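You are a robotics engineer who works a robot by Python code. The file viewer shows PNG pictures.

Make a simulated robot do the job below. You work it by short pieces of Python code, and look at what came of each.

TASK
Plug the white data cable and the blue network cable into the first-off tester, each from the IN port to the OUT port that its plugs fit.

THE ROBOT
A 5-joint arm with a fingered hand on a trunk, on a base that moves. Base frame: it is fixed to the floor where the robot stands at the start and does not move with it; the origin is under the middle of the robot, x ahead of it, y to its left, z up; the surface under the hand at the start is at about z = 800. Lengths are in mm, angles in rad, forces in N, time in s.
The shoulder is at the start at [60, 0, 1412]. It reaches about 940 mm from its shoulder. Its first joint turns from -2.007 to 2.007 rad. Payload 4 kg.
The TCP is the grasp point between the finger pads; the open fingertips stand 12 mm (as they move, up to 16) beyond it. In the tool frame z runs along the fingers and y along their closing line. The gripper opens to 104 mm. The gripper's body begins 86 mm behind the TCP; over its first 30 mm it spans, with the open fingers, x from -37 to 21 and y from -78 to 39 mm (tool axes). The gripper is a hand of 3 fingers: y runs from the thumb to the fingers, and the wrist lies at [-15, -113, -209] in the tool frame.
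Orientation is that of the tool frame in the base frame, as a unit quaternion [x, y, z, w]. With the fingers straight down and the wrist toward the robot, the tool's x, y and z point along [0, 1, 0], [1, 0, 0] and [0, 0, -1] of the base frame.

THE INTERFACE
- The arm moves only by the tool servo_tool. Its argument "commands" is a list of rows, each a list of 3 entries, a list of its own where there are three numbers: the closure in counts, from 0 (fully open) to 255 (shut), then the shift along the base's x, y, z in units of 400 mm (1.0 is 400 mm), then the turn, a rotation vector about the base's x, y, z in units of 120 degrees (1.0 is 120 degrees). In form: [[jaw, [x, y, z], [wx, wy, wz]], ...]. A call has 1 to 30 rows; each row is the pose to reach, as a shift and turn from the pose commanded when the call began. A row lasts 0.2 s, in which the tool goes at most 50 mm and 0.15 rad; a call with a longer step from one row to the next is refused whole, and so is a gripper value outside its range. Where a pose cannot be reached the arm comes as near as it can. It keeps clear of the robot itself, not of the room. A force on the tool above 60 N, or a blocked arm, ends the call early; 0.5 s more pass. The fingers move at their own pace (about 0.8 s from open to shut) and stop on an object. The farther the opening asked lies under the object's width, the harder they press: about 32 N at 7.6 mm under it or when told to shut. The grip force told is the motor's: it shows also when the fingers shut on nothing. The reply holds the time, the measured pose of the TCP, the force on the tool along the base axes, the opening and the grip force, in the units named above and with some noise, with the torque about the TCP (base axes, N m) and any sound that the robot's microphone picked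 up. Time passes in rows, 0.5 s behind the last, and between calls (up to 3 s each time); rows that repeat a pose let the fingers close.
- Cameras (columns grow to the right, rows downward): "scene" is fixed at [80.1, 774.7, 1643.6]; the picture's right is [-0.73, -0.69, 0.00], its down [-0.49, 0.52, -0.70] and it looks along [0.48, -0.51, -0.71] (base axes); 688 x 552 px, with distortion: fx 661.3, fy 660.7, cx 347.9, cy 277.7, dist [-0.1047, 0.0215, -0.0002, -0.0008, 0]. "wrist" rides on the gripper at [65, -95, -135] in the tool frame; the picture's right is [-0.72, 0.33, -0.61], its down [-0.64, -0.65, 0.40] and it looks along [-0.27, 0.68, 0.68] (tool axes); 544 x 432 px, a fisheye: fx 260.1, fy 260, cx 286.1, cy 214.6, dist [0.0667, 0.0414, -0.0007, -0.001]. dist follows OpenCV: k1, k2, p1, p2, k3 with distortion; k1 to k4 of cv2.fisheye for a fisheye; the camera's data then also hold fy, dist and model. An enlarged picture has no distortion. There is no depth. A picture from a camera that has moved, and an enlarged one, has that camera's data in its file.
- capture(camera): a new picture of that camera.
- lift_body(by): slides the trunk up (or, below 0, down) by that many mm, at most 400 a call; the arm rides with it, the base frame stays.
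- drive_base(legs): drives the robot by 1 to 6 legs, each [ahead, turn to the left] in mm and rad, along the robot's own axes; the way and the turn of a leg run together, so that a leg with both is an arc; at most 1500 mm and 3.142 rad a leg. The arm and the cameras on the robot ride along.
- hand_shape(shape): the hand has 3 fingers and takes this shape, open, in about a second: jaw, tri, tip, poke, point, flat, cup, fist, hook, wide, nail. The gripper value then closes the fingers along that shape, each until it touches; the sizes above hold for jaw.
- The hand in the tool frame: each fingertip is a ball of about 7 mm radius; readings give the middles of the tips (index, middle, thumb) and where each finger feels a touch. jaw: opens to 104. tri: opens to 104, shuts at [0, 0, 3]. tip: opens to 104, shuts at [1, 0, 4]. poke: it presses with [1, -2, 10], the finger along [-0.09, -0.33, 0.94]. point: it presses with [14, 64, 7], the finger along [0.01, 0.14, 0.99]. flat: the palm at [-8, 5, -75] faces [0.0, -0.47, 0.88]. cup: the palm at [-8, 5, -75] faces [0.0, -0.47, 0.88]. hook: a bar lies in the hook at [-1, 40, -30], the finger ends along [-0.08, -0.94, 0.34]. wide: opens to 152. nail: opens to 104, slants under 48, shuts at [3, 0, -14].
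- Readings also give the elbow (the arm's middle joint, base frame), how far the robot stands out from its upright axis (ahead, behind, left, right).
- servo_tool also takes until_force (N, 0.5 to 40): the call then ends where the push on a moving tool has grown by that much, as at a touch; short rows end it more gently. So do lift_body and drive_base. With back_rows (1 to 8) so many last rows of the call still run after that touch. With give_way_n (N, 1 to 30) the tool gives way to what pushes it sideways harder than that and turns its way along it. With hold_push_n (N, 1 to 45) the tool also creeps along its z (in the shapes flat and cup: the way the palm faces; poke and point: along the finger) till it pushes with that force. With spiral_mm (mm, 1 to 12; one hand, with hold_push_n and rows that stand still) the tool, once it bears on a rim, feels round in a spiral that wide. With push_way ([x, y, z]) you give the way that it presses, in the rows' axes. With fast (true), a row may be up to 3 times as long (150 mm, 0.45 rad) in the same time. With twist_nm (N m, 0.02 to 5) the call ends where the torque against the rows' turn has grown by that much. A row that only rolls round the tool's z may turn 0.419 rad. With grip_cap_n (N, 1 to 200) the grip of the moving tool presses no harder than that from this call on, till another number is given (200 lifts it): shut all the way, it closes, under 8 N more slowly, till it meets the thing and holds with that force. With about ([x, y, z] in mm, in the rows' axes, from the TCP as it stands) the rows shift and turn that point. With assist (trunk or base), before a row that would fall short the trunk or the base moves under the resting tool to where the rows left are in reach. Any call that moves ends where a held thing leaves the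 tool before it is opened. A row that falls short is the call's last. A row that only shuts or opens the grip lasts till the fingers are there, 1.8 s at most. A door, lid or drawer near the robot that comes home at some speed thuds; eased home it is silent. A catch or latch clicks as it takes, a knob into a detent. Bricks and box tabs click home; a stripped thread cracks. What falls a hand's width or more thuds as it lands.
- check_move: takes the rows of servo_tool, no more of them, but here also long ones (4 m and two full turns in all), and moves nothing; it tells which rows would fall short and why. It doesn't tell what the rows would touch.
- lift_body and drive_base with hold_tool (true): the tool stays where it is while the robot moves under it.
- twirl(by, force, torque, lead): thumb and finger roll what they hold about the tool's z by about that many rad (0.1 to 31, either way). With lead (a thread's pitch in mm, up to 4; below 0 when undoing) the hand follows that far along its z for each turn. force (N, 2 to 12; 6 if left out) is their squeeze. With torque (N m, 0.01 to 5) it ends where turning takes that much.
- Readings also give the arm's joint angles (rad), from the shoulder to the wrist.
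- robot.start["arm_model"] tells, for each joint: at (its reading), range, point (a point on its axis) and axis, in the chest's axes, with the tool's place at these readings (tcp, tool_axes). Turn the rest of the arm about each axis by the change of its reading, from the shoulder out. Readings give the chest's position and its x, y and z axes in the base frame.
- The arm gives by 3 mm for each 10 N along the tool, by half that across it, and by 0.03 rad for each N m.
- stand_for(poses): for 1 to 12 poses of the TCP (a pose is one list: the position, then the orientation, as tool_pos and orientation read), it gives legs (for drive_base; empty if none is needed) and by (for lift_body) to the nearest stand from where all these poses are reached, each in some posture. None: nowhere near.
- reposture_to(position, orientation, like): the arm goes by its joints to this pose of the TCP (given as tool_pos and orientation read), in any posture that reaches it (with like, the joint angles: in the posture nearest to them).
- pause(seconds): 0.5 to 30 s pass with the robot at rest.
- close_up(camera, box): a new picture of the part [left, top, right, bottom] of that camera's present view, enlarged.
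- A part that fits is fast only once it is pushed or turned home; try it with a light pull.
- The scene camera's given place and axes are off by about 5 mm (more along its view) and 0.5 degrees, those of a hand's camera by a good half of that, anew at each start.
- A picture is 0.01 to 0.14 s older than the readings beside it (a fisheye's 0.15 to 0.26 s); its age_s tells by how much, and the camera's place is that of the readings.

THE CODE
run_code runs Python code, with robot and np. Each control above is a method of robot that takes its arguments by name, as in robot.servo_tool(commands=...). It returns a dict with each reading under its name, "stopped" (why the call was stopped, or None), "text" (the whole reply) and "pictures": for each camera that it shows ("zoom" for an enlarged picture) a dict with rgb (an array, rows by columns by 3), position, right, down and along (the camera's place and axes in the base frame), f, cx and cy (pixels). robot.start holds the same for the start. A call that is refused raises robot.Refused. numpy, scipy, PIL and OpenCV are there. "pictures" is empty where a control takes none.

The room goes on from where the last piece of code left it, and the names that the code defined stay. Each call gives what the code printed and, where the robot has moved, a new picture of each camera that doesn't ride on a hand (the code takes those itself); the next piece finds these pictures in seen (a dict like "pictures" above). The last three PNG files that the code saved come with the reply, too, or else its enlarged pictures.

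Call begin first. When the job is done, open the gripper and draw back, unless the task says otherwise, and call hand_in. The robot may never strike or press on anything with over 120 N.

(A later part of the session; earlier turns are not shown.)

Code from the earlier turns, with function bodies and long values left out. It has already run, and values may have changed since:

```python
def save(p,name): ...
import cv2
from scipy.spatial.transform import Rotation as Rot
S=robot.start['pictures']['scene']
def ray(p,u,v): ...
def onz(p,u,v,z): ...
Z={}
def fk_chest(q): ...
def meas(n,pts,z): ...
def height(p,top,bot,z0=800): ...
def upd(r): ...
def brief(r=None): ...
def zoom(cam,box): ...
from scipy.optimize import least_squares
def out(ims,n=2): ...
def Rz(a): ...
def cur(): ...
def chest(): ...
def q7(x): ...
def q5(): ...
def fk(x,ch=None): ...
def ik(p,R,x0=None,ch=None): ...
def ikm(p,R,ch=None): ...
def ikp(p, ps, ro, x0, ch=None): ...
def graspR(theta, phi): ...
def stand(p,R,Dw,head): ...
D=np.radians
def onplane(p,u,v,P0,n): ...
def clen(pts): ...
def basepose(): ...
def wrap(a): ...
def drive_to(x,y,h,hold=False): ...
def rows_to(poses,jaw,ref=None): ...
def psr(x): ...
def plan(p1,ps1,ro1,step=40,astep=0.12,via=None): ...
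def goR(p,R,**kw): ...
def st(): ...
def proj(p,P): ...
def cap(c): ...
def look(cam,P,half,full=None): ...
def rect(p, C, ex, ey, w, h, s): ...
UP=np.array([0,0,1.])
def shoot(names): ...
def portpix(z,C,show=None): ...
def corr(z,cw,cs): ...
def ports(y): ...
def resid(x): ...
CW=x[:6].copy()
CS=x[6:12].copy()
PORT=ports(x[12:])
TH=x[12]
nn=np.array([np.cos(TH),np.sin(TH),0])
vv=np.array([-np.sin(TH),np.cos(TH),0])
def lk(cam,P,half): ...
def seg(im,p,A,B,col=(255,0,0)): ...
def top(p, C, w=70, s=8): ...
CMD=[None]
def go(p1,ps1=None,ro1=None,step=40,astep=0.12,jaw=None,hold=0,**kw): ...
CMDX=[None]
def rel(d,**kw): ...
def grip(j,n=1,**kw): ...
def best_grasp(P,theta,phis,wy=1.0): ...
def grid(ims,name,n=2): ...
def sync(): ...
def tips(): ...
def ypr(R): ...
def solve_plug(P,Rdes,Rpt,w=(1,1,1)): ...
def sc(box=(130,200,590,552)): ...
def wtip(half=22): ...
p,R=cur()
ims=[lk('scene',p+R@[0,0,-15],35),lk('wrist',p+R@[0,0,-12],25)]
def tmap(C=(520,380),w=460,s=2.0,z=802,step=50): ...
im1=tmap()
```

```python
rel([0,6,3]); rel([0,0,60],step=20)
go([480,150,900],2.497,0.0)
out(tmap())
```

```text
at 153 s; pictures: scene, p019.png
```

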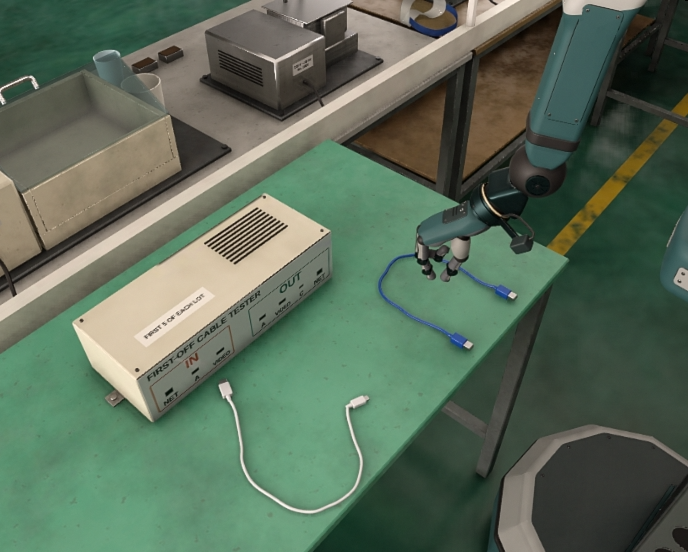

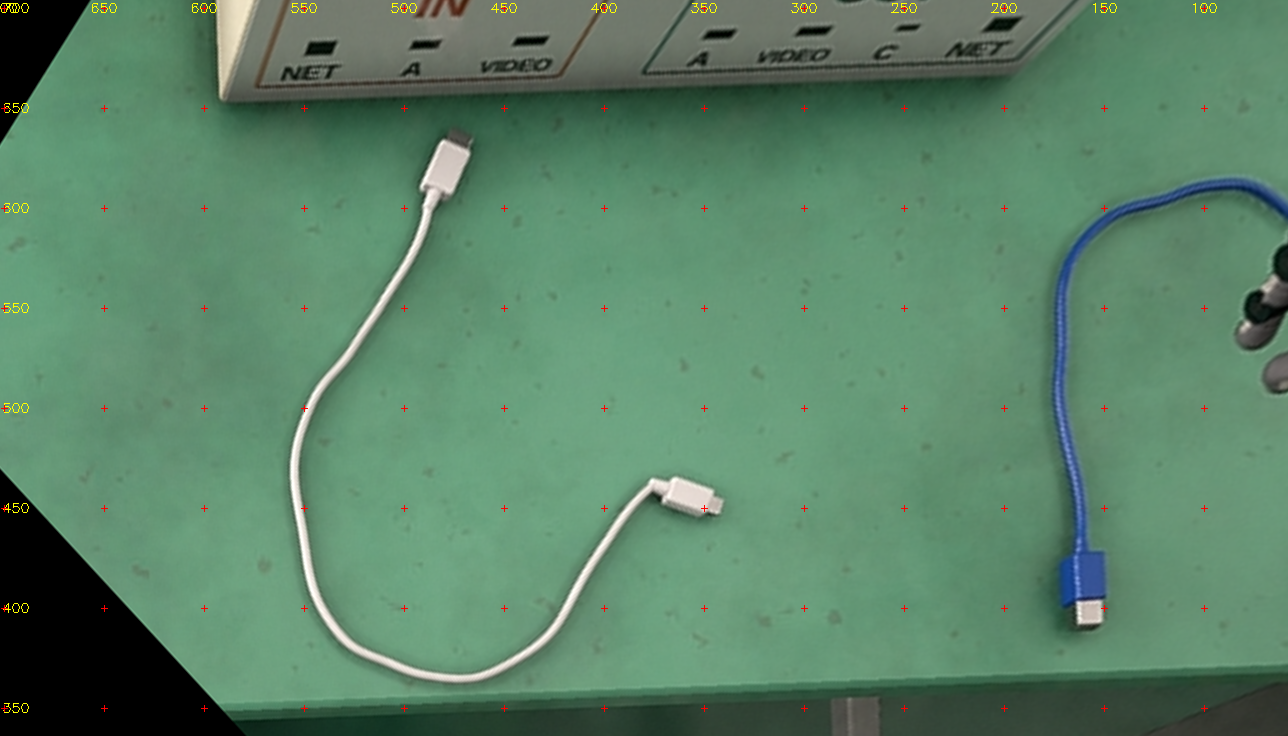

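```python
upd(robot.hand_shape(shape='nail')); grip(165,1)
PIN=np.array([3.0,0,-14.5])
for ph in [41,43,45]:
    R=graspR(TH,D(ph)); x_,e,er=ikm(PORT['INA']-14*nn-R@PIN,R); x2,e2,er2=ikm(np.array([620,478,808])-R@PIN,R); print(ph,er.round(1),er2.round(1))
R=graspR(TH,D(43)); xi,e,er=ikm(np.array([620,478,808])-R@PIN,R); ps,ro=psr(xi); RI=fk(xi)[1]
go(np.array([570,440,880]),ps,ro); sync()
go(np.array([615,478,840])-RI@PIN,ps,ro,step=15); upd(robot.pause(seconds=.5)); st(); tips()
C_=np.array([620,478,808.5]); zw=lk('wrist',C_,45); zs=lk('scene',C_,50)
out([zw,top(zw,C_),zs],3)
```

```text
41 [-0.6 -0.7 -1.2] [-0.6 -0.7 -1.2]
43 [-0.3 -0.3 -0.5] [-0.3 -0.3 -0.5]
45 [0.1 0.1 0.2] [0.1 0.1 0.2]
pos [629.6, 478.5, 832.3] q [-0.894  1.44   0.988 -0.23  -1.007] F [-0.25, 0.0, 0.24] T [0.0, -0.01, 0.0] gap 37.0 0.0 chest [46.7, -90.5, 1232.2]
tips [0.6, 25.7, -13.6] [1.2, -26.6, -15.0] touch None
at 162 s; pictures: scene, p020.png
```

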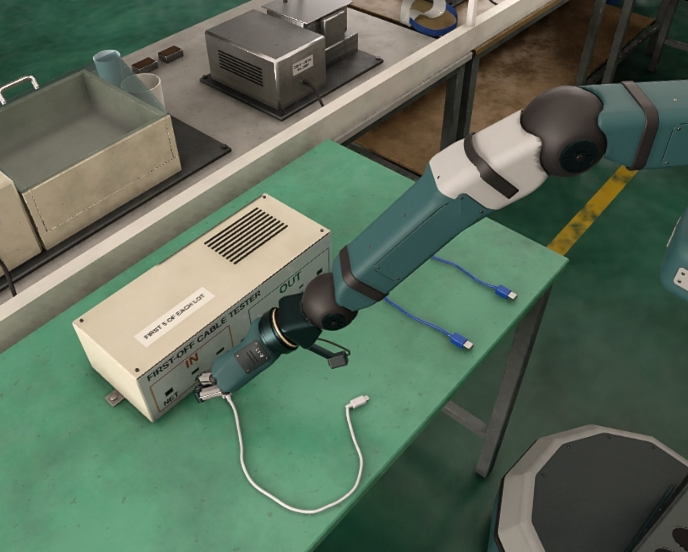

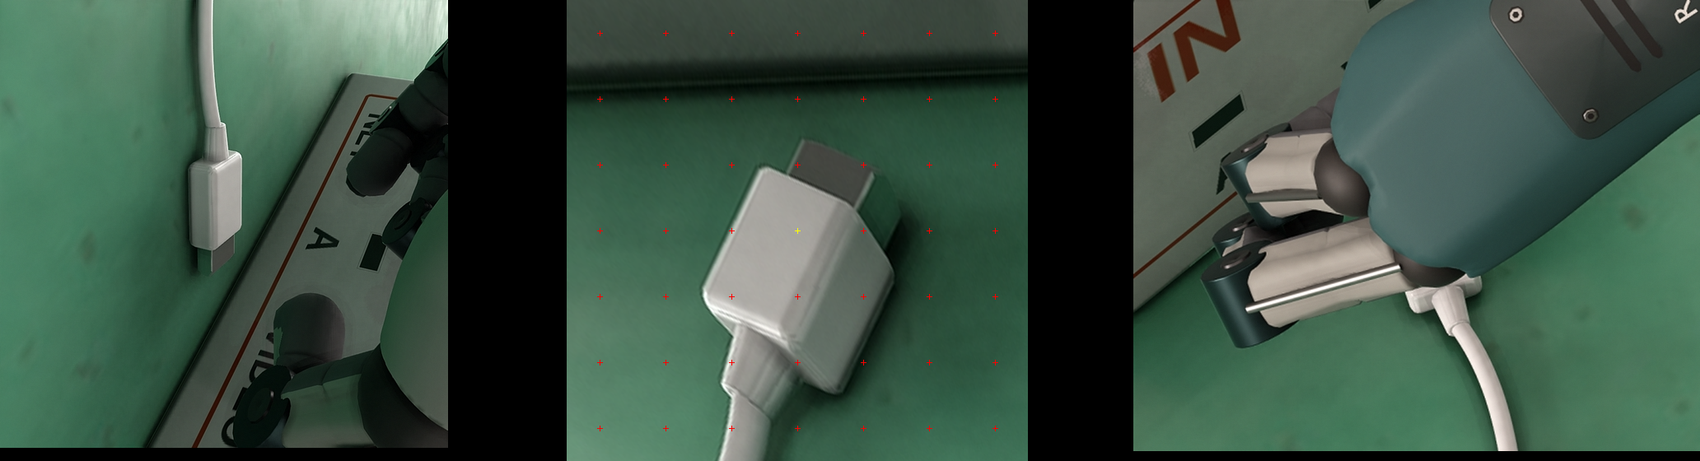

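```python
def pinpos(): p,R=cur(); return p+R@PIN
def topw(C,w=70,s=7):
    C=np.array(C,float); return top(lk('wrist',C,w*0.6),C,w,s)
sync(); go(np.array([623,481,814])-RI@PIN,ps,ro,step=8); st(); print(pinpos())
r=rel([0,0,-10],step=1,until_force=2); st(); tips(); print(pinpos())
rel([0,0,1.0])
rel([0,15,0],step=2,until_force=5); st(); tips(); print(pinpos())
out([wtip(35),topw([618,485,808.5])])
```

```text
pos [636.8, 481.2, 806.8] q [-0.89   1.539  0.859 -0.201 -1.011] F [-0.6, -0.9, -1.2] T [0.03, 0.01, 0.02] gap 37.0 0.1 chest [46.7, -90.5, 1232.2]
[624.65563602 480.96335327 815.26808254]
STOP stopped in row 12: the force on the tool changed by as much as was asked; the commanded pose now lies on the row's line, as far along as the tool got
pos [638.0, 481.6, 799.4] q [-0.89   1.564  0.829 -0.197 -1.009] F [0.2, 0.6, -0.5] T [0.03, 0.02, 0.02] gap 37.0 0.2 chest [46.6, -90.7, 1232.2]
tips [0.6, 25.7, -13.6] [1.2, -26.6, -15.0] touch [[5.1, 21.9, -7.0], None, None]
[625.85604041 481.3386358  807.86793566]
pos [636.9, 496.4, 800.3] q [-0.902  1.606  0.726 -0.136 -1.002] F [0.2, 0.1, -0.1] T [-0.05, -0.01, -0.01] gap 37.0 0.0 chest [46.7, -90.4, 1232.2]
tips [0.5, 26.3, -14.1] [1.2, -26.6, -15.0] touch None
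[624.79759034 496.0001611  808.82184306]
at 169 s; pictures: scene, p021.png
```

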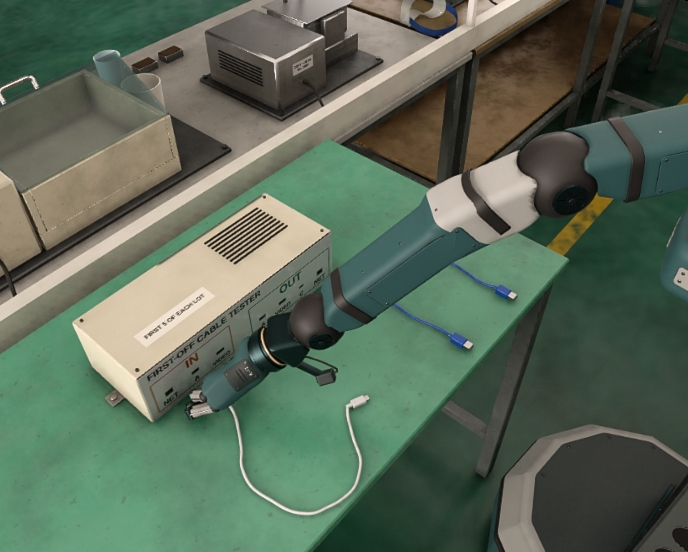

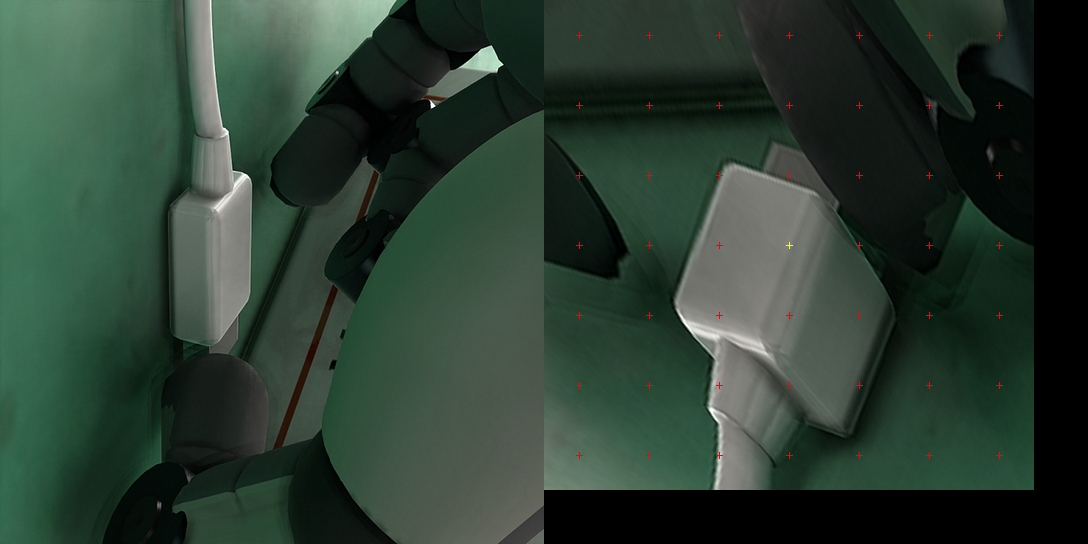

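```python
rel([0,-5,0]); rel([-20,0,50],step=15); upd(robot.pause(seconds=.5))
a=topw([616,490,808.5])
go([520,250,930],2.4,-0.6)
C_=np.array([616,490,808.5])
out([a,top(lk('scene',C_,50),C_,70,7),tmap((520,450),340,1.45)],3)
```

```text
at 174 s; pictures: scene, p022.png
```

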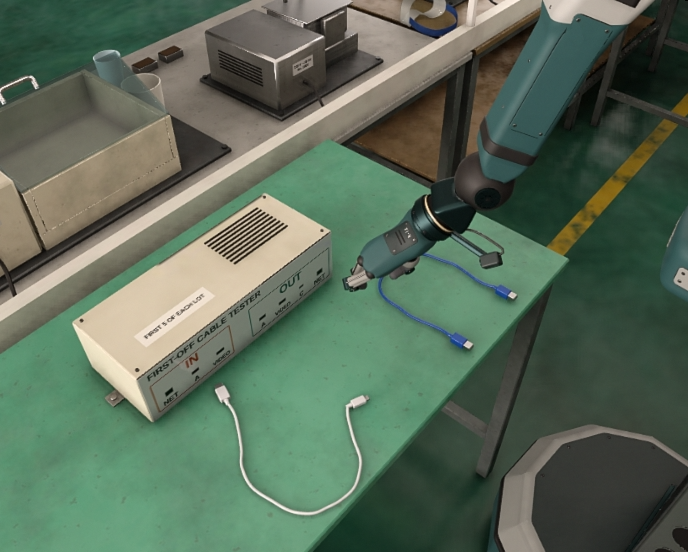

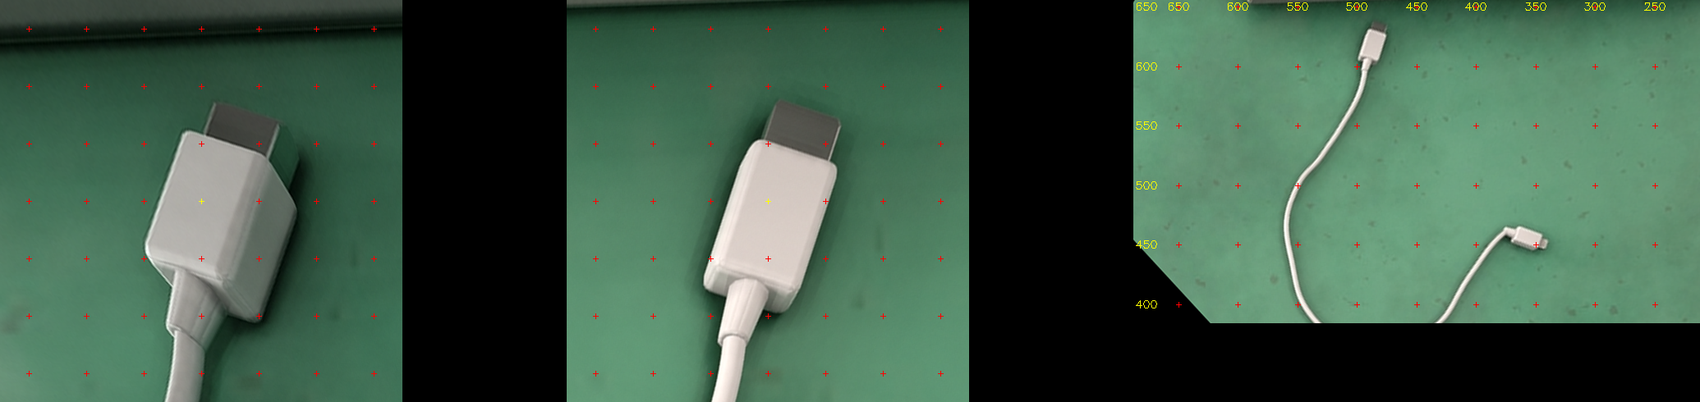

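```python
C_=np.array([452,362,806.5]); z1=lk('scene',C_,30)
go([500,400,890],2.2,-1.0); upd(robot.pause(seconds=.5))
z2=lk('wrist',C_,35)
out([z1,z2,top(z2,C_,70,7)],3)
```

```text
at 176 s; pictures: scene, p023.png
```

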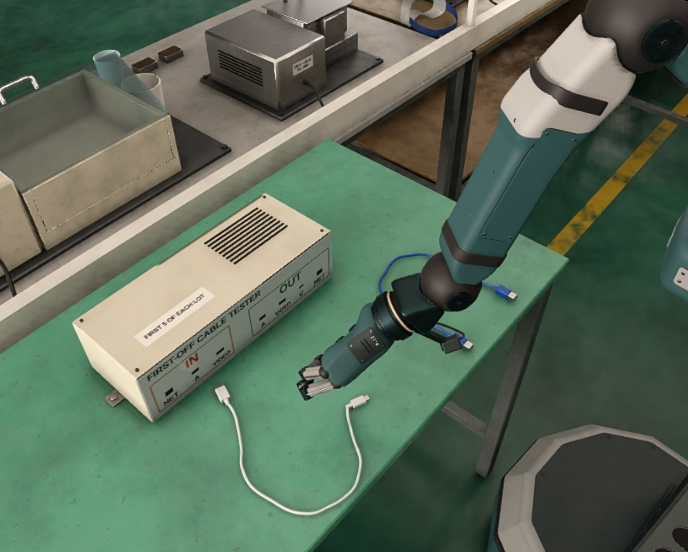

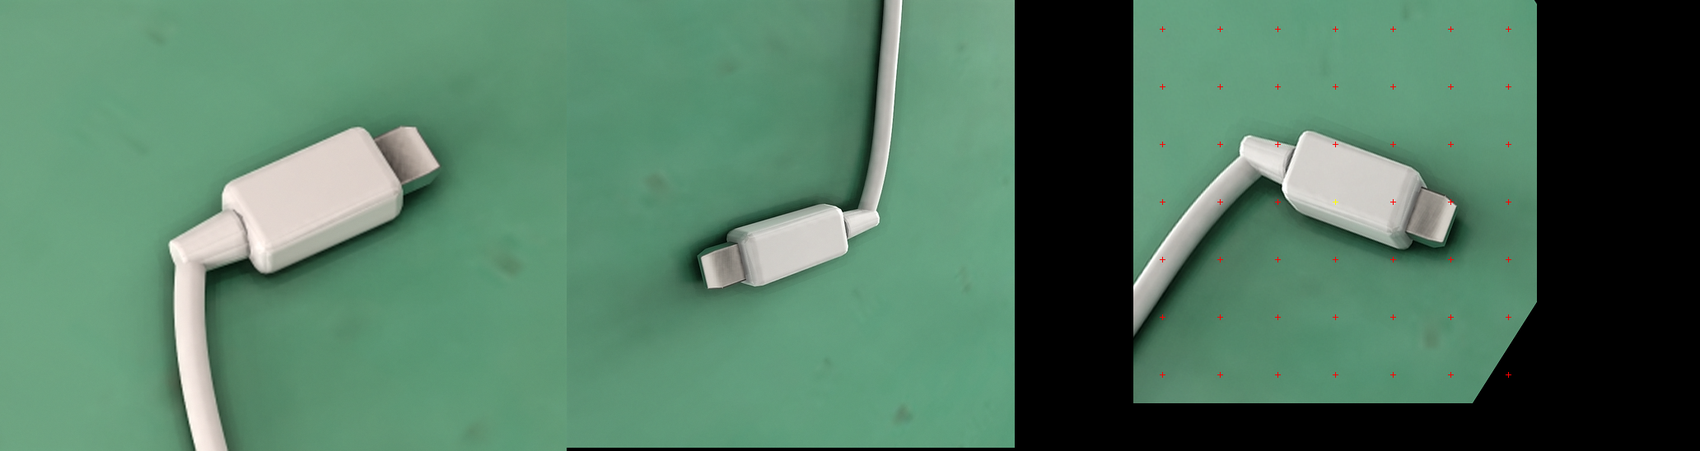

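```python
upd(robot.hand_shape(shape='tip')); grip(240,1)
go([488,585,860],2.3,0.0); sync(); go([488,585,828],2.3,0.0,step=15); st()
r=rel([0,0,-20],step=1.5,until_force=2); st()
rel([0,0,2.0]); 
rel([0,-50,0],step=6,until_force=6); st()
rel([0,6,3]); rel([0,0,60],step=20)
go([520,250,930],2.4,-0.6)
C_=np.array([616,490,808.5])
out([top(lk('scene',C_,50),C_,70,7),tmap((500,450),380,1.6)],2)
```

```text
pos [486.5, 583.5, 829.3] q [-1.075  1.463  0.874 -0.038  0.   ] F [0.7, -0.8, -0.1] T [-0.04, 0.02, 0.01] gap 5.8 0.0 chest [46.6, -90.6, 1232.2]
STOP stopped in row 13: the force on the tool changed by as much as was asked; the commanded pose now lies on the row's line, as far along as the tool got
pos [488.0, 583.4, 813.7] q [-1.075  1.51   0.82  -0.031  0.   ] F [-0.6, 1.3, 0.8] T [0.02, -0.01, 0.02] gap 7.3 0.2 chest [46.7, -90.6, 1232.2]
pos [488.5, 533.1, 817.7] q [-1.038  1.368  1.141 -0.213  0.   ] F [0.9, 0.0, 0.6] T [0.03, 0.0, -0.02] gap 6.8 0.2 chest [46.7, -90.6, 1232.2]
at 194 s; pictures: scene, p024.png
```

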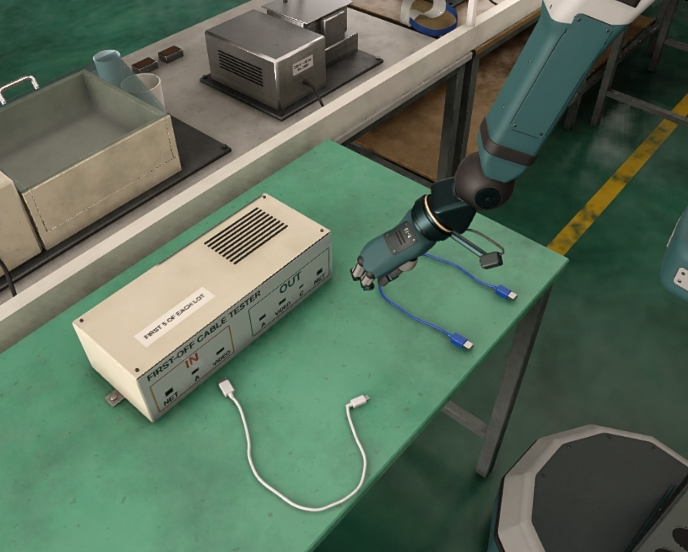

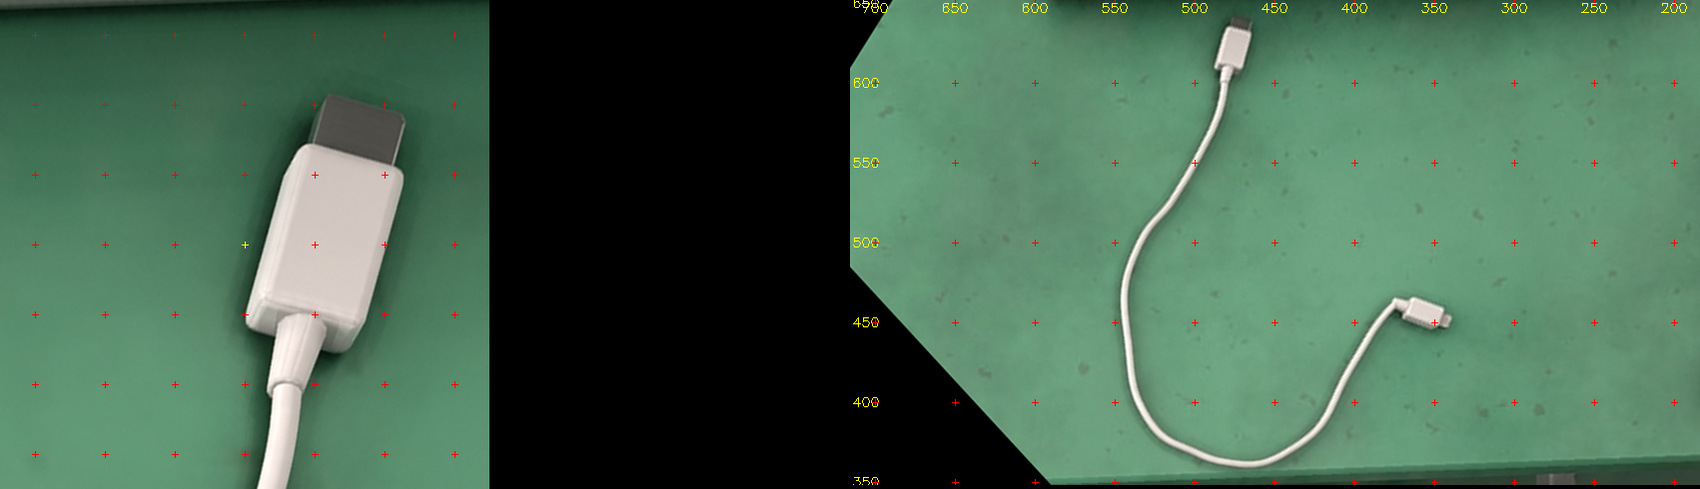

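```python
upd(robot.hand_shape(shape='nail')); grip(165,1)
go(np.array([570,440,880]),ps,ro); sync()
go(np.array([620,479,835])-RI@PIN,ps,ro,step=15); sync()
go(np.array([622,479,814])-RI@PIN,ps,ro,step=8); print(pinpos())
r=rel([0,0,-10],step=1,until_force=2); print(pinpos())
rel([0,0,1.0])
rel([0,42,0],step=3,until_force=5); st(); tips(); print(pinpos())
rel([0,-8,0]); rel([-10,0,40],step=15); upd(robot.pause(seconds=.5))
out([wtip(45),topw([616,505,808.5])])
```

```text
[623.27801809 479.73068695 813.99911907]
STOP stopped in row 11: the force on the tool changed by as much as was asked; the commanded pose now lies on the row's line, as far along as the tool got
[622.17801809 478.23068695 806.79911907]
pos [635.2, 520.4, 798.4] q [-0.922  1.719  0.492 -0.014 -1.002] F [-0.6, -0.6, 1.7] T [-0.04, 0.0, 0.0] gap 36.9 0.1 chest [46.7, -90.5, 1232.2]
tips [2.3, 25.8, -14.0] [2.4, -26.2, -14.9] touch [None, None, [7.3, -20.8, -8.0]]
[623.12321826 519.78026189 806.94501419]
at 210 s; pictures: scene, p025.png
```

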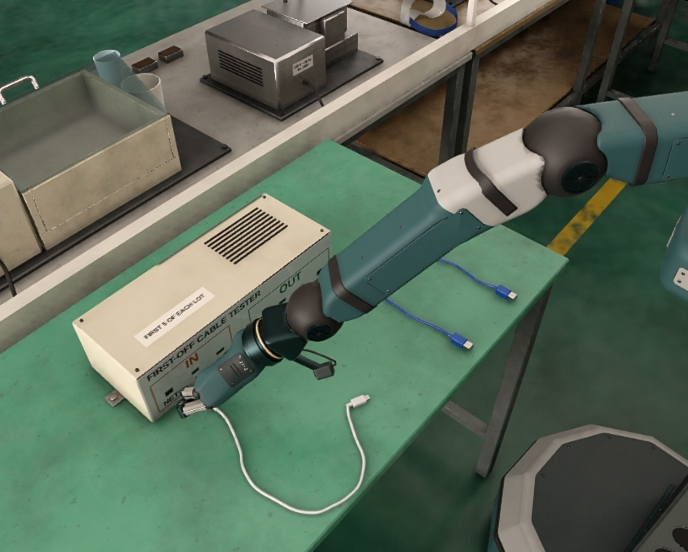

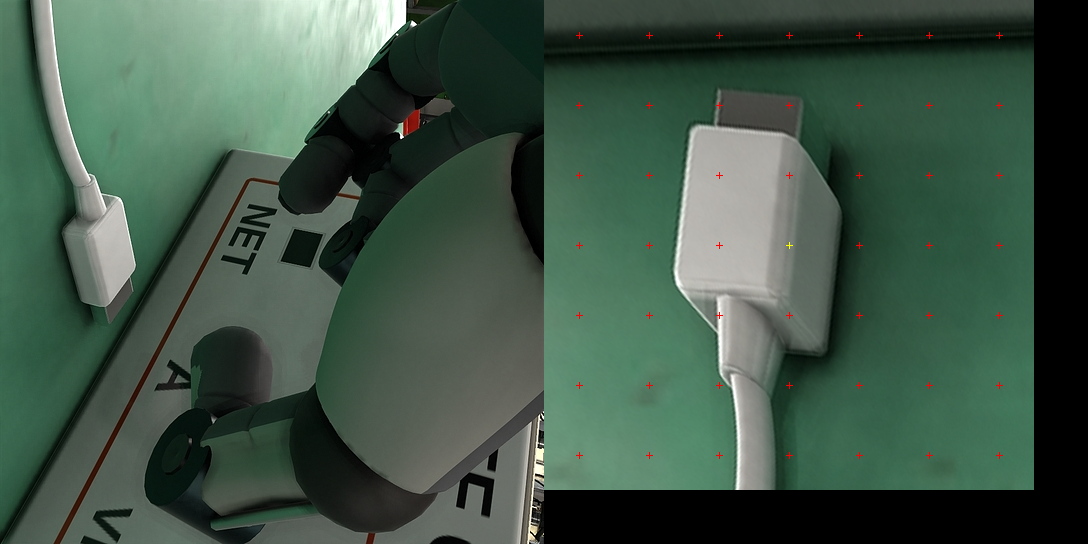

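```python
grip(185,1)
PA=np.array([619,512.5,807.5])
R=graspR(D(0),D(42)); xi,e,er=ikm(PA-R@PIN,R); ps,ro=psr(xi); RI=fk(xi)[1]; print(er,ypr(RI@graspR(0,D(42)).T))
sync(); go(PA+[0,0,15]-RI@PIN,ps,ro,step=10); sync(); go(PA+[0,0,7]-RI@PIN,ps,ro,step=8); print(pinpos())
r=rel([0,0,-10],step=1,until_force=2.5); print(pinpos()); tips()
ims=[wtip(25)]
r=grip(255,3,grip_cap_n=5,hold_push_n=3,push_way=[0,0,-1]); st(); tips(); print(pinpos())
ims.append(wtip(25))
r=grip(255,3,grip_cap_n=14); st(); tips(); print(pinpos())
ims.append(wtip(25))
out(ims,3)
```

```text
[0.67477186 0.81967228 1.34634663] [1.4 0.8 0.7]
[617.8327037  513.12333243 816.37991421]
STOP stopped in row 12: the force on the tool changed by as much as was asked; the commanded pose now lies on the row's line, as far along as the tool got
[619.0327037  513.72333243 807.07991421]
tips [2.0, 21.1, -14.1] [2.1, -21.9, -14.1] touch [None, None, [6.5, -16.9, -7.8]]
pos [630.8, 513.8, 798.5] q [-0.92   1.667  0.592 -0.049 -0.955] F [-0.2, -0.24, 3.51] T [0.01, 0.05, 0.0] gap 11.5 4.9 chest [46.3, -90.9, 1232.2]
tips [3.4, 12.1, -14.3] [1.9, -15.2, -15.3] touch [[2.4, 6.6, -11.6], None, [2.2, -8.8, -9.7]]
[619.0327037  513.42333243 807.47991421]
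pos [630.8, 514.0, 798.6] q [-0.92   1.669  0.59  -0.049 -0.955] F [-0.91, -0.19, 3.3] T [-0.03, 0.03, 0.01] gap 10.5 13.9 chest [46.3, -90.8, 1232.2]
tips [2.9, 11.7, -12.6] [1.9, -15.2, -15.3] touch [[0.5, 6.9, -10.1], None, [-0.3, -9.0, -8.8]]
[619.0327037  513.62333243 807.57991421]
at 219 s; pictures: scene, p026.png
```

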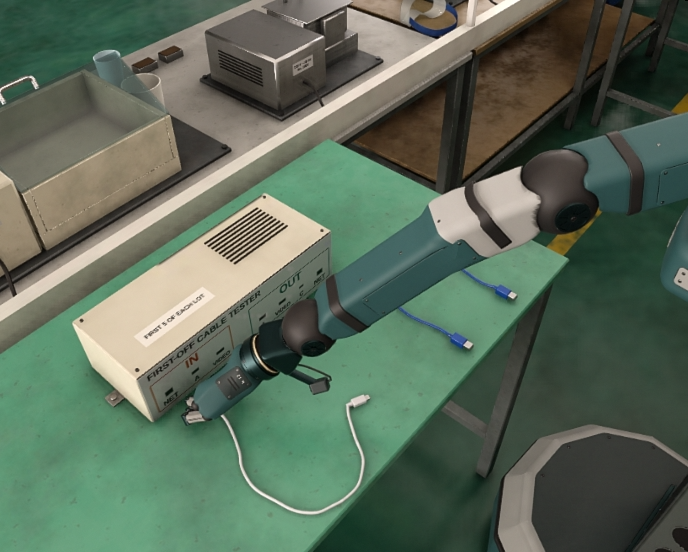

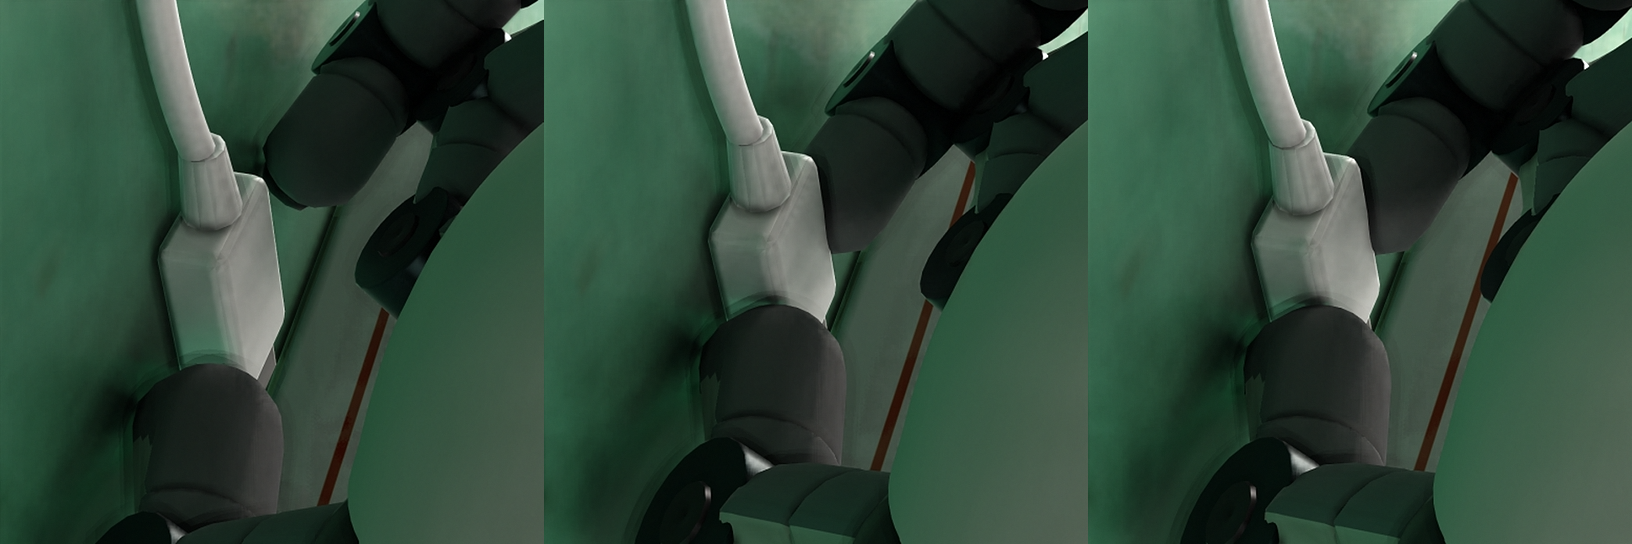

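```python
CMD[0]=None; CMDX[0]=None
rel([-4,0,16],step=4); st(); tips()
ims=[wtip(20)]
rel([-10,-8,20],step=5); upd(robot.pause(seconds=2)); st(); tips(); print(pinpos())
zw=wtip(20); ims.append(zw); zs=lk('scene',pinpos()+[15,0,0],35); ims.append(zs)
out(ims,3)
```

```text
pos [626.6, 513.9, 813.2] q [-0.923  1.592  0.705 -0.087 -0.953] F [0.7, 0.8, 0.3] T [0.0, 0.01, -0.01] gap 10.2 5.6 chest [46.7, -90.5, 1232.2]
tips [2.9, 11.7, -12.6] [2.8, -15.7, -14.3] touch [[2.7, 6.7, -11.9], None, [2.4, -8.8, -11.7]]
pos [617.2, 504.9, 832.0] q [-0.927  1.475  0.89  -0.159 -0.951] F [-0.12, -0.03, 0.03] T [-0.03, -0.01, -0.03] gap 10.2 6.9 chest [46.7, -90.5, 1232.2]
tips [2.9, 11.7, -12.6] [2.8, -15.7, -14.3] touch [[3.2, 6.8, -11.8], None, [1.7, -8.2, -12.8]]
[605.45297633 504.41016441 841.00097194]
at 223 s; pictures: scene, p027.png
```

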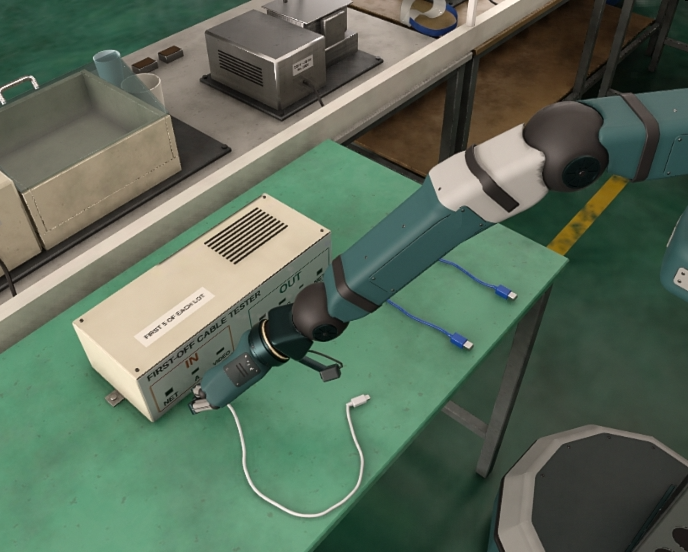

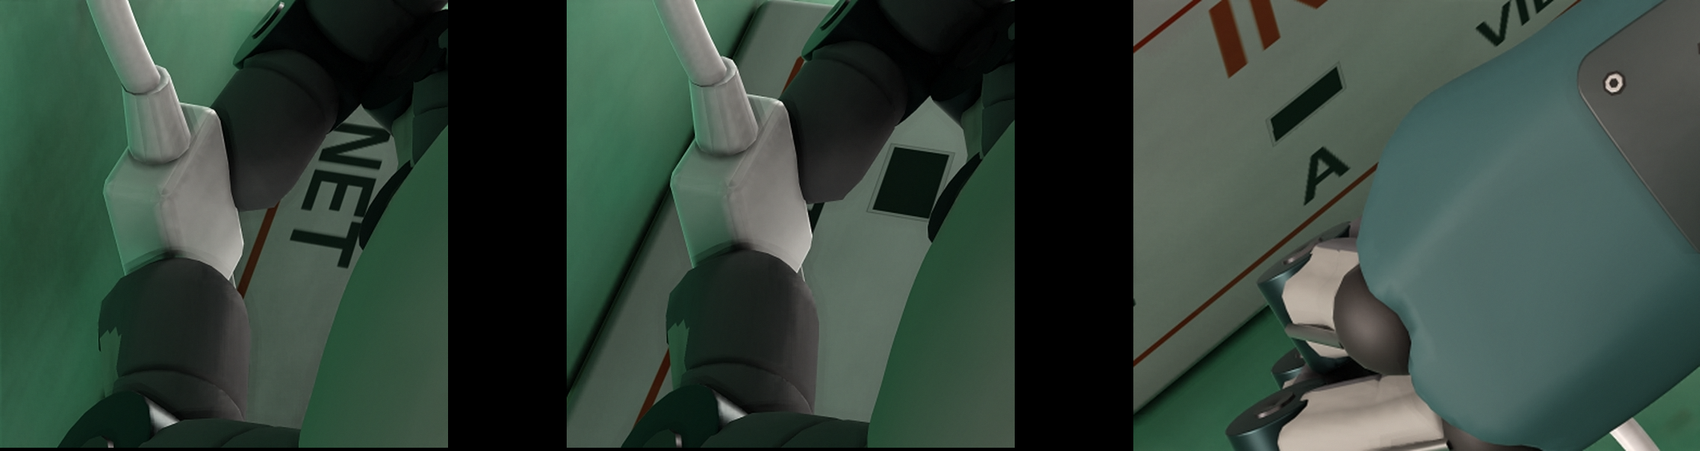

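```python
from scipy.spatial import ConvexHull
def fib(n):
    i=np.arange(n)+.5; ph=np.arccos(1-2*i/n); t=np.pi*(1+5**.5)*i
    return np.c_[np.cos(t)*np.sin(ph),np.sin(t)*np.sin(ph),np.cos(ph)]
FB=fib(200)
MOD={'A':dict(L=24,W=16,H=8,r=1.3,sl=10.5,sw=12,sh=4.5,ch=1.2,vl=9,v0=3.2,v1=2.5),
     'C':dict(L=22,W=12,H=6.5,r=1.3,sl=7,sw=8.3,sh=2.5,ch=0.7,vl=8,v0=2.8,v1=2.1),
     'N':dict(L=24,W=16,H=11.5,r=1.3,sl=14,sw=11.7,sh=8,ch=1.3,vl=9,v0=3.5,v1=2.8)}
def parts(m):
    h=np.array([m['L'],m['W'],m['H']])/2; body=np.sign(FB)*(h-m['r'])+FB*m['r']
    sh=[]
    for x,dw in [(h[0],0),(h[0]+m['sl']-1.5*m['ch'],0),(h[0]+m['sl'],m['ch'])]:
        for a,b in [(1,1),(1,-1),(-1,-1),(-1,1)]: sh.append([x,a*(m['sw']/2-dw),b*(m['sh']/2-dw*0.8)])
    t=np.linspace(0,2*np.pi,24,endpoint=False)
    sv=np.r_[np.c_[np.full(24,-h[0]),m['v0']*np.cos(t),m['v0']*np.sin(t)],np.c_[np.full(24,-h[0]-m['vl']),m['v1']*np.cos(t),m['v1']*np.sin(t)]]
    return dict(body=body,shell=np.array(sh),sleeve=sv)
def poseR(y): return Rot.from_euler('ZYX',np.radians(y[3:6])).as_matrix()
def hull(p,pts,y):
    uv=proj(p,pts@poseR(y).T+y[:3]); H=ConvexHull(uv); return uv[H.vertices],H.equations
def up(p,k):
    q=dict(p); q['rgb']=cv2.resize(p['rgb'],None,fx=k,fy=k,interpolation=cv2.INTER_CUBIC); q['f']=p['f']*k; q['cx']=(p['cx']+.5)*k-.5; q['cy']=(p['cy']+.5)*k-.5; return q
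def bright(im,g=0.7): return (255*(im/255.)**g).astype(np.uint8)
def poly(im,uv,col,closed=True): cv2.polylines(im,[(np.array(uv)*16).astype(np.int32)],closed,col,1,cv2.LINE_AA,4)
PSZ=dict(INNET=(13.4,9.4),INA=(13.7,6.0),INV=(15.8,6.1),OA=(13.7,6),OV=(15.8,6.1),OC=(10,3.9),ONET=(13.4,9.4))
def over(p,m,y,dport=None,g=0.7):
    im=bright(p['rgb'],g).copy()
    if m is not None:
        P=parts(m)
        for k,c in [('body',(255,0,0)),('shell',(255,255,0)),('sleeve',(255,0,255))]: poly(im,hull(p,P[k],y)[0],c)
        h=np.array([m['L'],m['W'],m['H']])/2-0.3*m['r']
        poly(im,proj(p,(np.array([[1,1,1],[1,-1,1],[-1,-1,1],[-1,1,1]])*h)@poseR(y).T+y[:3]),(255,128,0))
        poly(im,proj(p,P['shell'][8:]@poseR(y).T+y[:3]),(255,255,0))
    if dport is not None:
        for k,(w,h) in PSZ.items():
            poly(im,proj(p,[PORT[k]+dport+a*w/2*vv+b*h/2*UP for a,b in [(1,1),(1,-1),(-1,-1),(-1,1)]]),(0,255,255))
    return im
def avg(cam,P,half,n=3):
    f=S if cam=='scene' else cap('wrist')
    zs=[look(cam,P,half,f) for _ in range(n)]; z=zs[0]; z['rgb']=np.mean([a['rgb'] for a in zs],0).astype(np.uint8); return corr(z,CW,CS)
def ticks(im,step=100):
    im=im.copy()
    for u in range(0,im.shape[1],step):
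        for v in range(0,im.shape[0],step): cv2.drawMarker(im,(u,v),(0,255,255),cv2.MARKER_CROSS,6,1)
    return im
ZW=up(avg('wrist',pinpos()+[-2,0,-3],19),2)
y0=np.r_[pinpos()+[2,-1,-3.3],-4,0,0]
out([ticks(bright(ZW['rgb']))],1); out([over(ZW,MOD['A'],y0,np.zeros(3))],1)
```

```text
at 223 s; pictures: p028.png, p029.png
```

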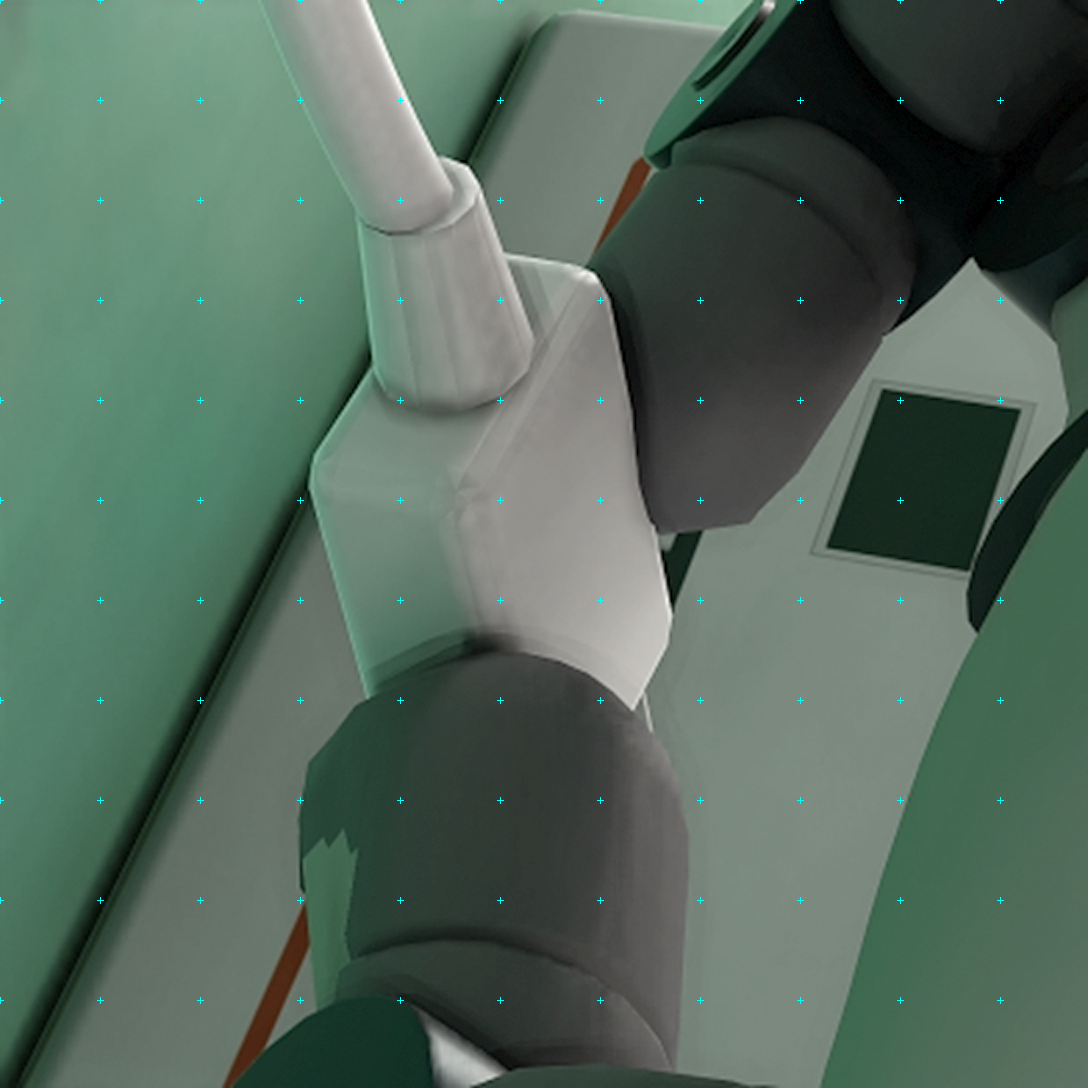

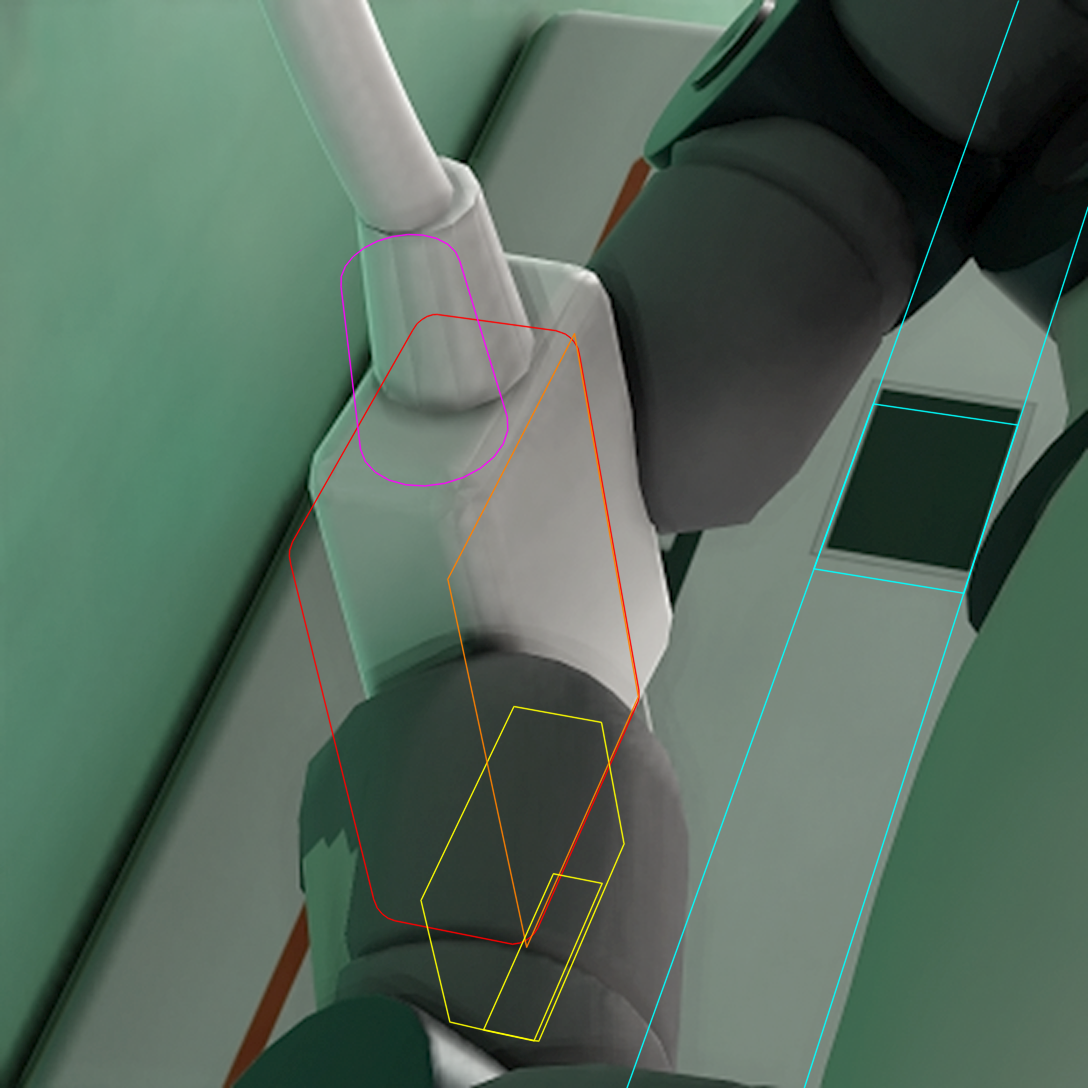

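```python
def over(p,m,y,dport=None,g=0.7):
    im=bright(p['rgb'],g).copy()
    if m is not None:
        P=parts(m)
        for k,c in [('body',(255,0,0)),('shell',(255,255,0)),('sleeve',(255,0,255))]: poly(im,hull(p,P[k],y)[0],c)
        h=np.array([m['L'],m['W'],m['H']])/2-0.3*m['r']
        poly(im,proj(p,(np.array([[1,1,1],[1,-1,1],[-1,-1,1],[-1,1,1]])*h)@poseR(y).T+y[:3]),(255,128,0))
        poly(im,proj(p,P['shell'][8:]@poseR(y).T+y[:3]),(255,255,0))
    if dport is not None:
        for k,(w,h) in PSZ.items():
            d=PORT[k]-p['position']
            if d@p['along']<0.6*np.linalg.norm(d): continue
            poly(im,proj(p,[PORT[k]+dport+a*w/2*vv+b*h/2*UP for a,b in [(1,1),(1,-1),(-1,-1),(-1,1)]]),(0,255,255))
    return im
def snap(p,pts,m,y,part,rad=5):
    g=cv2.GaussianBlur(p['rgb'].astype(np.float32),(0,0),1.2); _,E=hull(p,parts(m)[part],y); o=[]
    for q in np.array(pts,float):
        n=E[np.argmax(E[:,:2]@q+E[:,2]),:2]; t=np.array([-n[1],n[0]]); s=np.arange(-rad-1,rad+1.01,.25)
        pr=np.mean([cv2.remap(g,(q[0]+k*t[0]+s*n[0]).astype(np.float32)[None],(q[1]+k*t[1]+s*n[1]).astype(np.float32)[None],cv2.INTER_LINEAR)[0] for k in range(-3,4)],0)
        d=np.linalg.norm(pr[8:]-pr[:-8],axis=1); o.append(q+n*s[4:-4][np.argmax(d)])
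    return np.array(o)
def edge_res(p,m,y,PTS):
    P=parts(m); o=[]; sc=np.linalg.norm(y[:3]-p['position'])/p['f']
    for k,pts in PTS.items():
        _,E=hull(p,P[k],y); o+=list((np.array(pts)@E[:,:2].T+E[:,2]).max(1)*sc*(0.5 if k=='sleeve' else 1))
    return np.array(o)
def fitpose(views,m,y0,extra=None,do_snap=True):
    y=np.array(y0,float)
    for it in range(2):
        f=lambda y: np.r_[np.concatenate([edge_res(p,m,y,PTS) for p,PTS in views])/0.08,(y[:3]-y0[:3])/5,(y[3:]-y0[3:])/10,extra(y) if extra else []]
        s=least_squares(f,y,loss='soft_l1'); y=s.x
        if it==0 and do_snap: views=[(p,{k:snap(p,v,m,y,k) for k,v in PTS.items()}) for p,PTS in views]
    print('pose',y.round(2),'sd',np.sqrt(np.diag(np.linalg.inv(s.jac.T@s.jac))).round(2),'rms',np.concatenate([edge_res(p,m,y,PTS) for p,PTS in views]).std().round(3))
    return y
# sizes from the first pictures
ZS={k:corr(dict(v,cam='scene'),CW,CS) for k,v in Z.items()}
CAL={'A':('A',dict(body=[(222,207),(250,176),(270,159),(320,168),(370,203),(420,237),(440,257),(205,245),(230,279),(280,313),(335,348),(368,356)],shell=[(450,273),(470,287),(492,308),(390,357),(410,372),(490,327),(460,360)],sleeve=[(200,152),(230,167),(180,187),(200,207),(180,150)]),[449,221,804,182,0,0]),
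     'C':('C',dict(body=[(240,199),(262,177),(280,159),(320,168),(370,205),(420,238),(438,260),(228,235),(250,266),(300,301),(350,337),(378,348)],shell=[(448,283),(462,293),(474,309),(398,342),(415,353)],sleeve=[(220,137),(250,155),(190,176),(215,196),(190,143)]),[439,362,803,182,0,0]),
     'N':('N1',dict(body=[(220,207),(245,180),(262,163),(300,170),(350,200),(410,234),(431,258),(200,255),(198,272),(220,298),(270,328),(330,364),(355,376)],shell=[(450,283),(480,300),(505,315),(515,332),(390,381),(420,399),(490,379)],sleeve=[(190,166),(215,180),(170,208),(195,225),(165,175)]),[411,162,805,182,0,0])}
ims=[]
for k,(zn,PTS,yy) in CAL.items():
    p=ZS[zn]; m0=dict(MOD[k]); keys=['L','W','H','sl','vl']
    def unp(v):
        m=dict(m0); m.update(zip(keys,v[3:])); return m,np.array([v[0],v[1],800+m['H']/2,v[2],0,0])
    v=np.r_[yy[0],yy[1],yy[3],[m0[q] for q in keys]]; v0=v.copy()
    for it in range(2):
        s=least_squares(lambda v:np.r_[edge_res(p,*unp(v),PTS)/0.08,(v[3:]-v0[3:])/2],v,loss='soft_l1'); v=s.x
        m,y=unp(v)
        if it==0: PTS={q:snap(p,w,m,y,q) for q,w in PTS.items()}
    print(k,v.round(2),edge_res(p,m,y,PTS).std().round(2)); ims.append(over(p,m,y,g=1)[80:450,130:560])
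out(ims,3)
```

```text
A [448.13 222.47 182.19  23.7   15.74   8.03   9.23   9.24] 0.07
C [441.06 362.34 182.54  21.55  12.26   7.01   6.27   9.05] 0.31
N [412.05 163.41 182.52  23.38  15.03  12.    13.12   8.62] 0.21
at 223 s; pictures: p030.png
```

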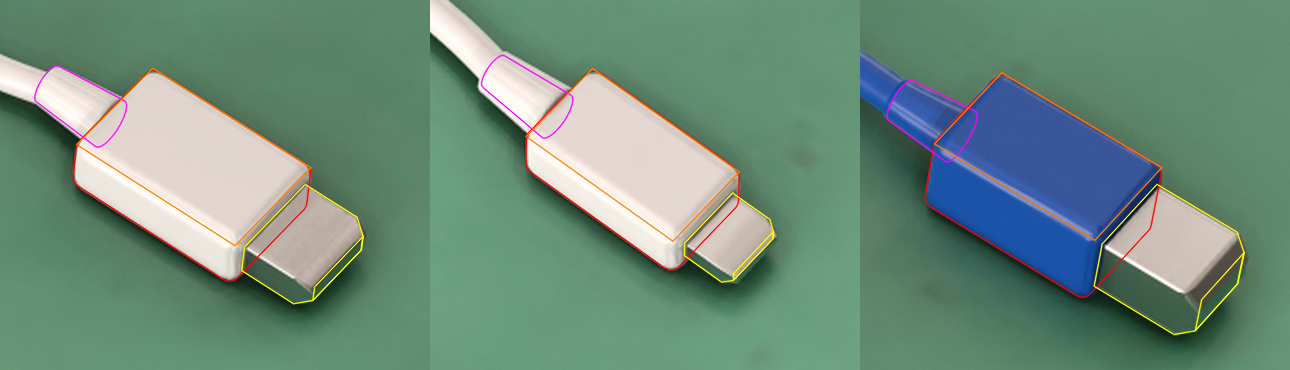

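```python
MOD['A'].update(sl=9.5,vl=9.2); MOD['C'].update(L=21.8,W=12.3,H=6.9,sl=6.5,vl=9); MOD['N'].update(L=23.7,W=15.3,H=12,sl=13.3,vl=9)
PT_A=dict(body=[(360,385),(340,416),(322,444),(314,500),(330,555),(350,625),(366,682),(515,254),(545,258),(575,264),(610,305),(658,545),(668,598),(664,650),(650,680),(637,703)],
 sleeve=[(359,230),(365,300),(371,360),(480,195),(505,262),(528,325),(400,402),(445,411),(495,400),(450,158),(468,166)])
def totool(y,tool=None):
    p,R=tool or cur(); return R.T@(y[:3]-p),R.T@poseR(y)
def fromtool(pt,Rt,tool=None):
    p,R=tool or cur(); return np.r_[p+R@pt,np.degrees(Rot.from_matrix(R@Rt).as_euler('ZYX'))]
y1=fitpose([(ZW,PT_A)],MOD['A'],y0+[-2,1,1,0,0,0]); print('in tool',totool(y1)[0].round(2))
y2=fitpose([(ZW,PT_A)],MOD['A'],y1,extra=lambda y:[(totool(y)[0][1]+1)/0.5]); print('in tool',totool(y2)[0].round(2))
def portoff(z,name):
    r=portpix(z,PORT[name])
    return None if r is None else onplane(z,*r[0],PORT[name],nn)-PORT[name]
DP=portoff(ZW,'INNET'); print(DP)
out([over(ZW,MOD['A'],y1,DP)],1)
```

```text
pose [607.04 507.28 837.58  -4.03  -1.37   4.25] sd [0.67 0.57 0.33 0.41 0.27 0.69] rms 0.076
in tool [  3.99   2.77 -10.79]
pose [606.27 506.62 837.97  -3.87  -1.23   3.66] sd [0.79 0.66 0.39 0.45 0.27 0.8 ] rms 0.082
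in tool [  4.33   2.14 -11.6 ]
None
at 223 s; pictures: p031.png
```

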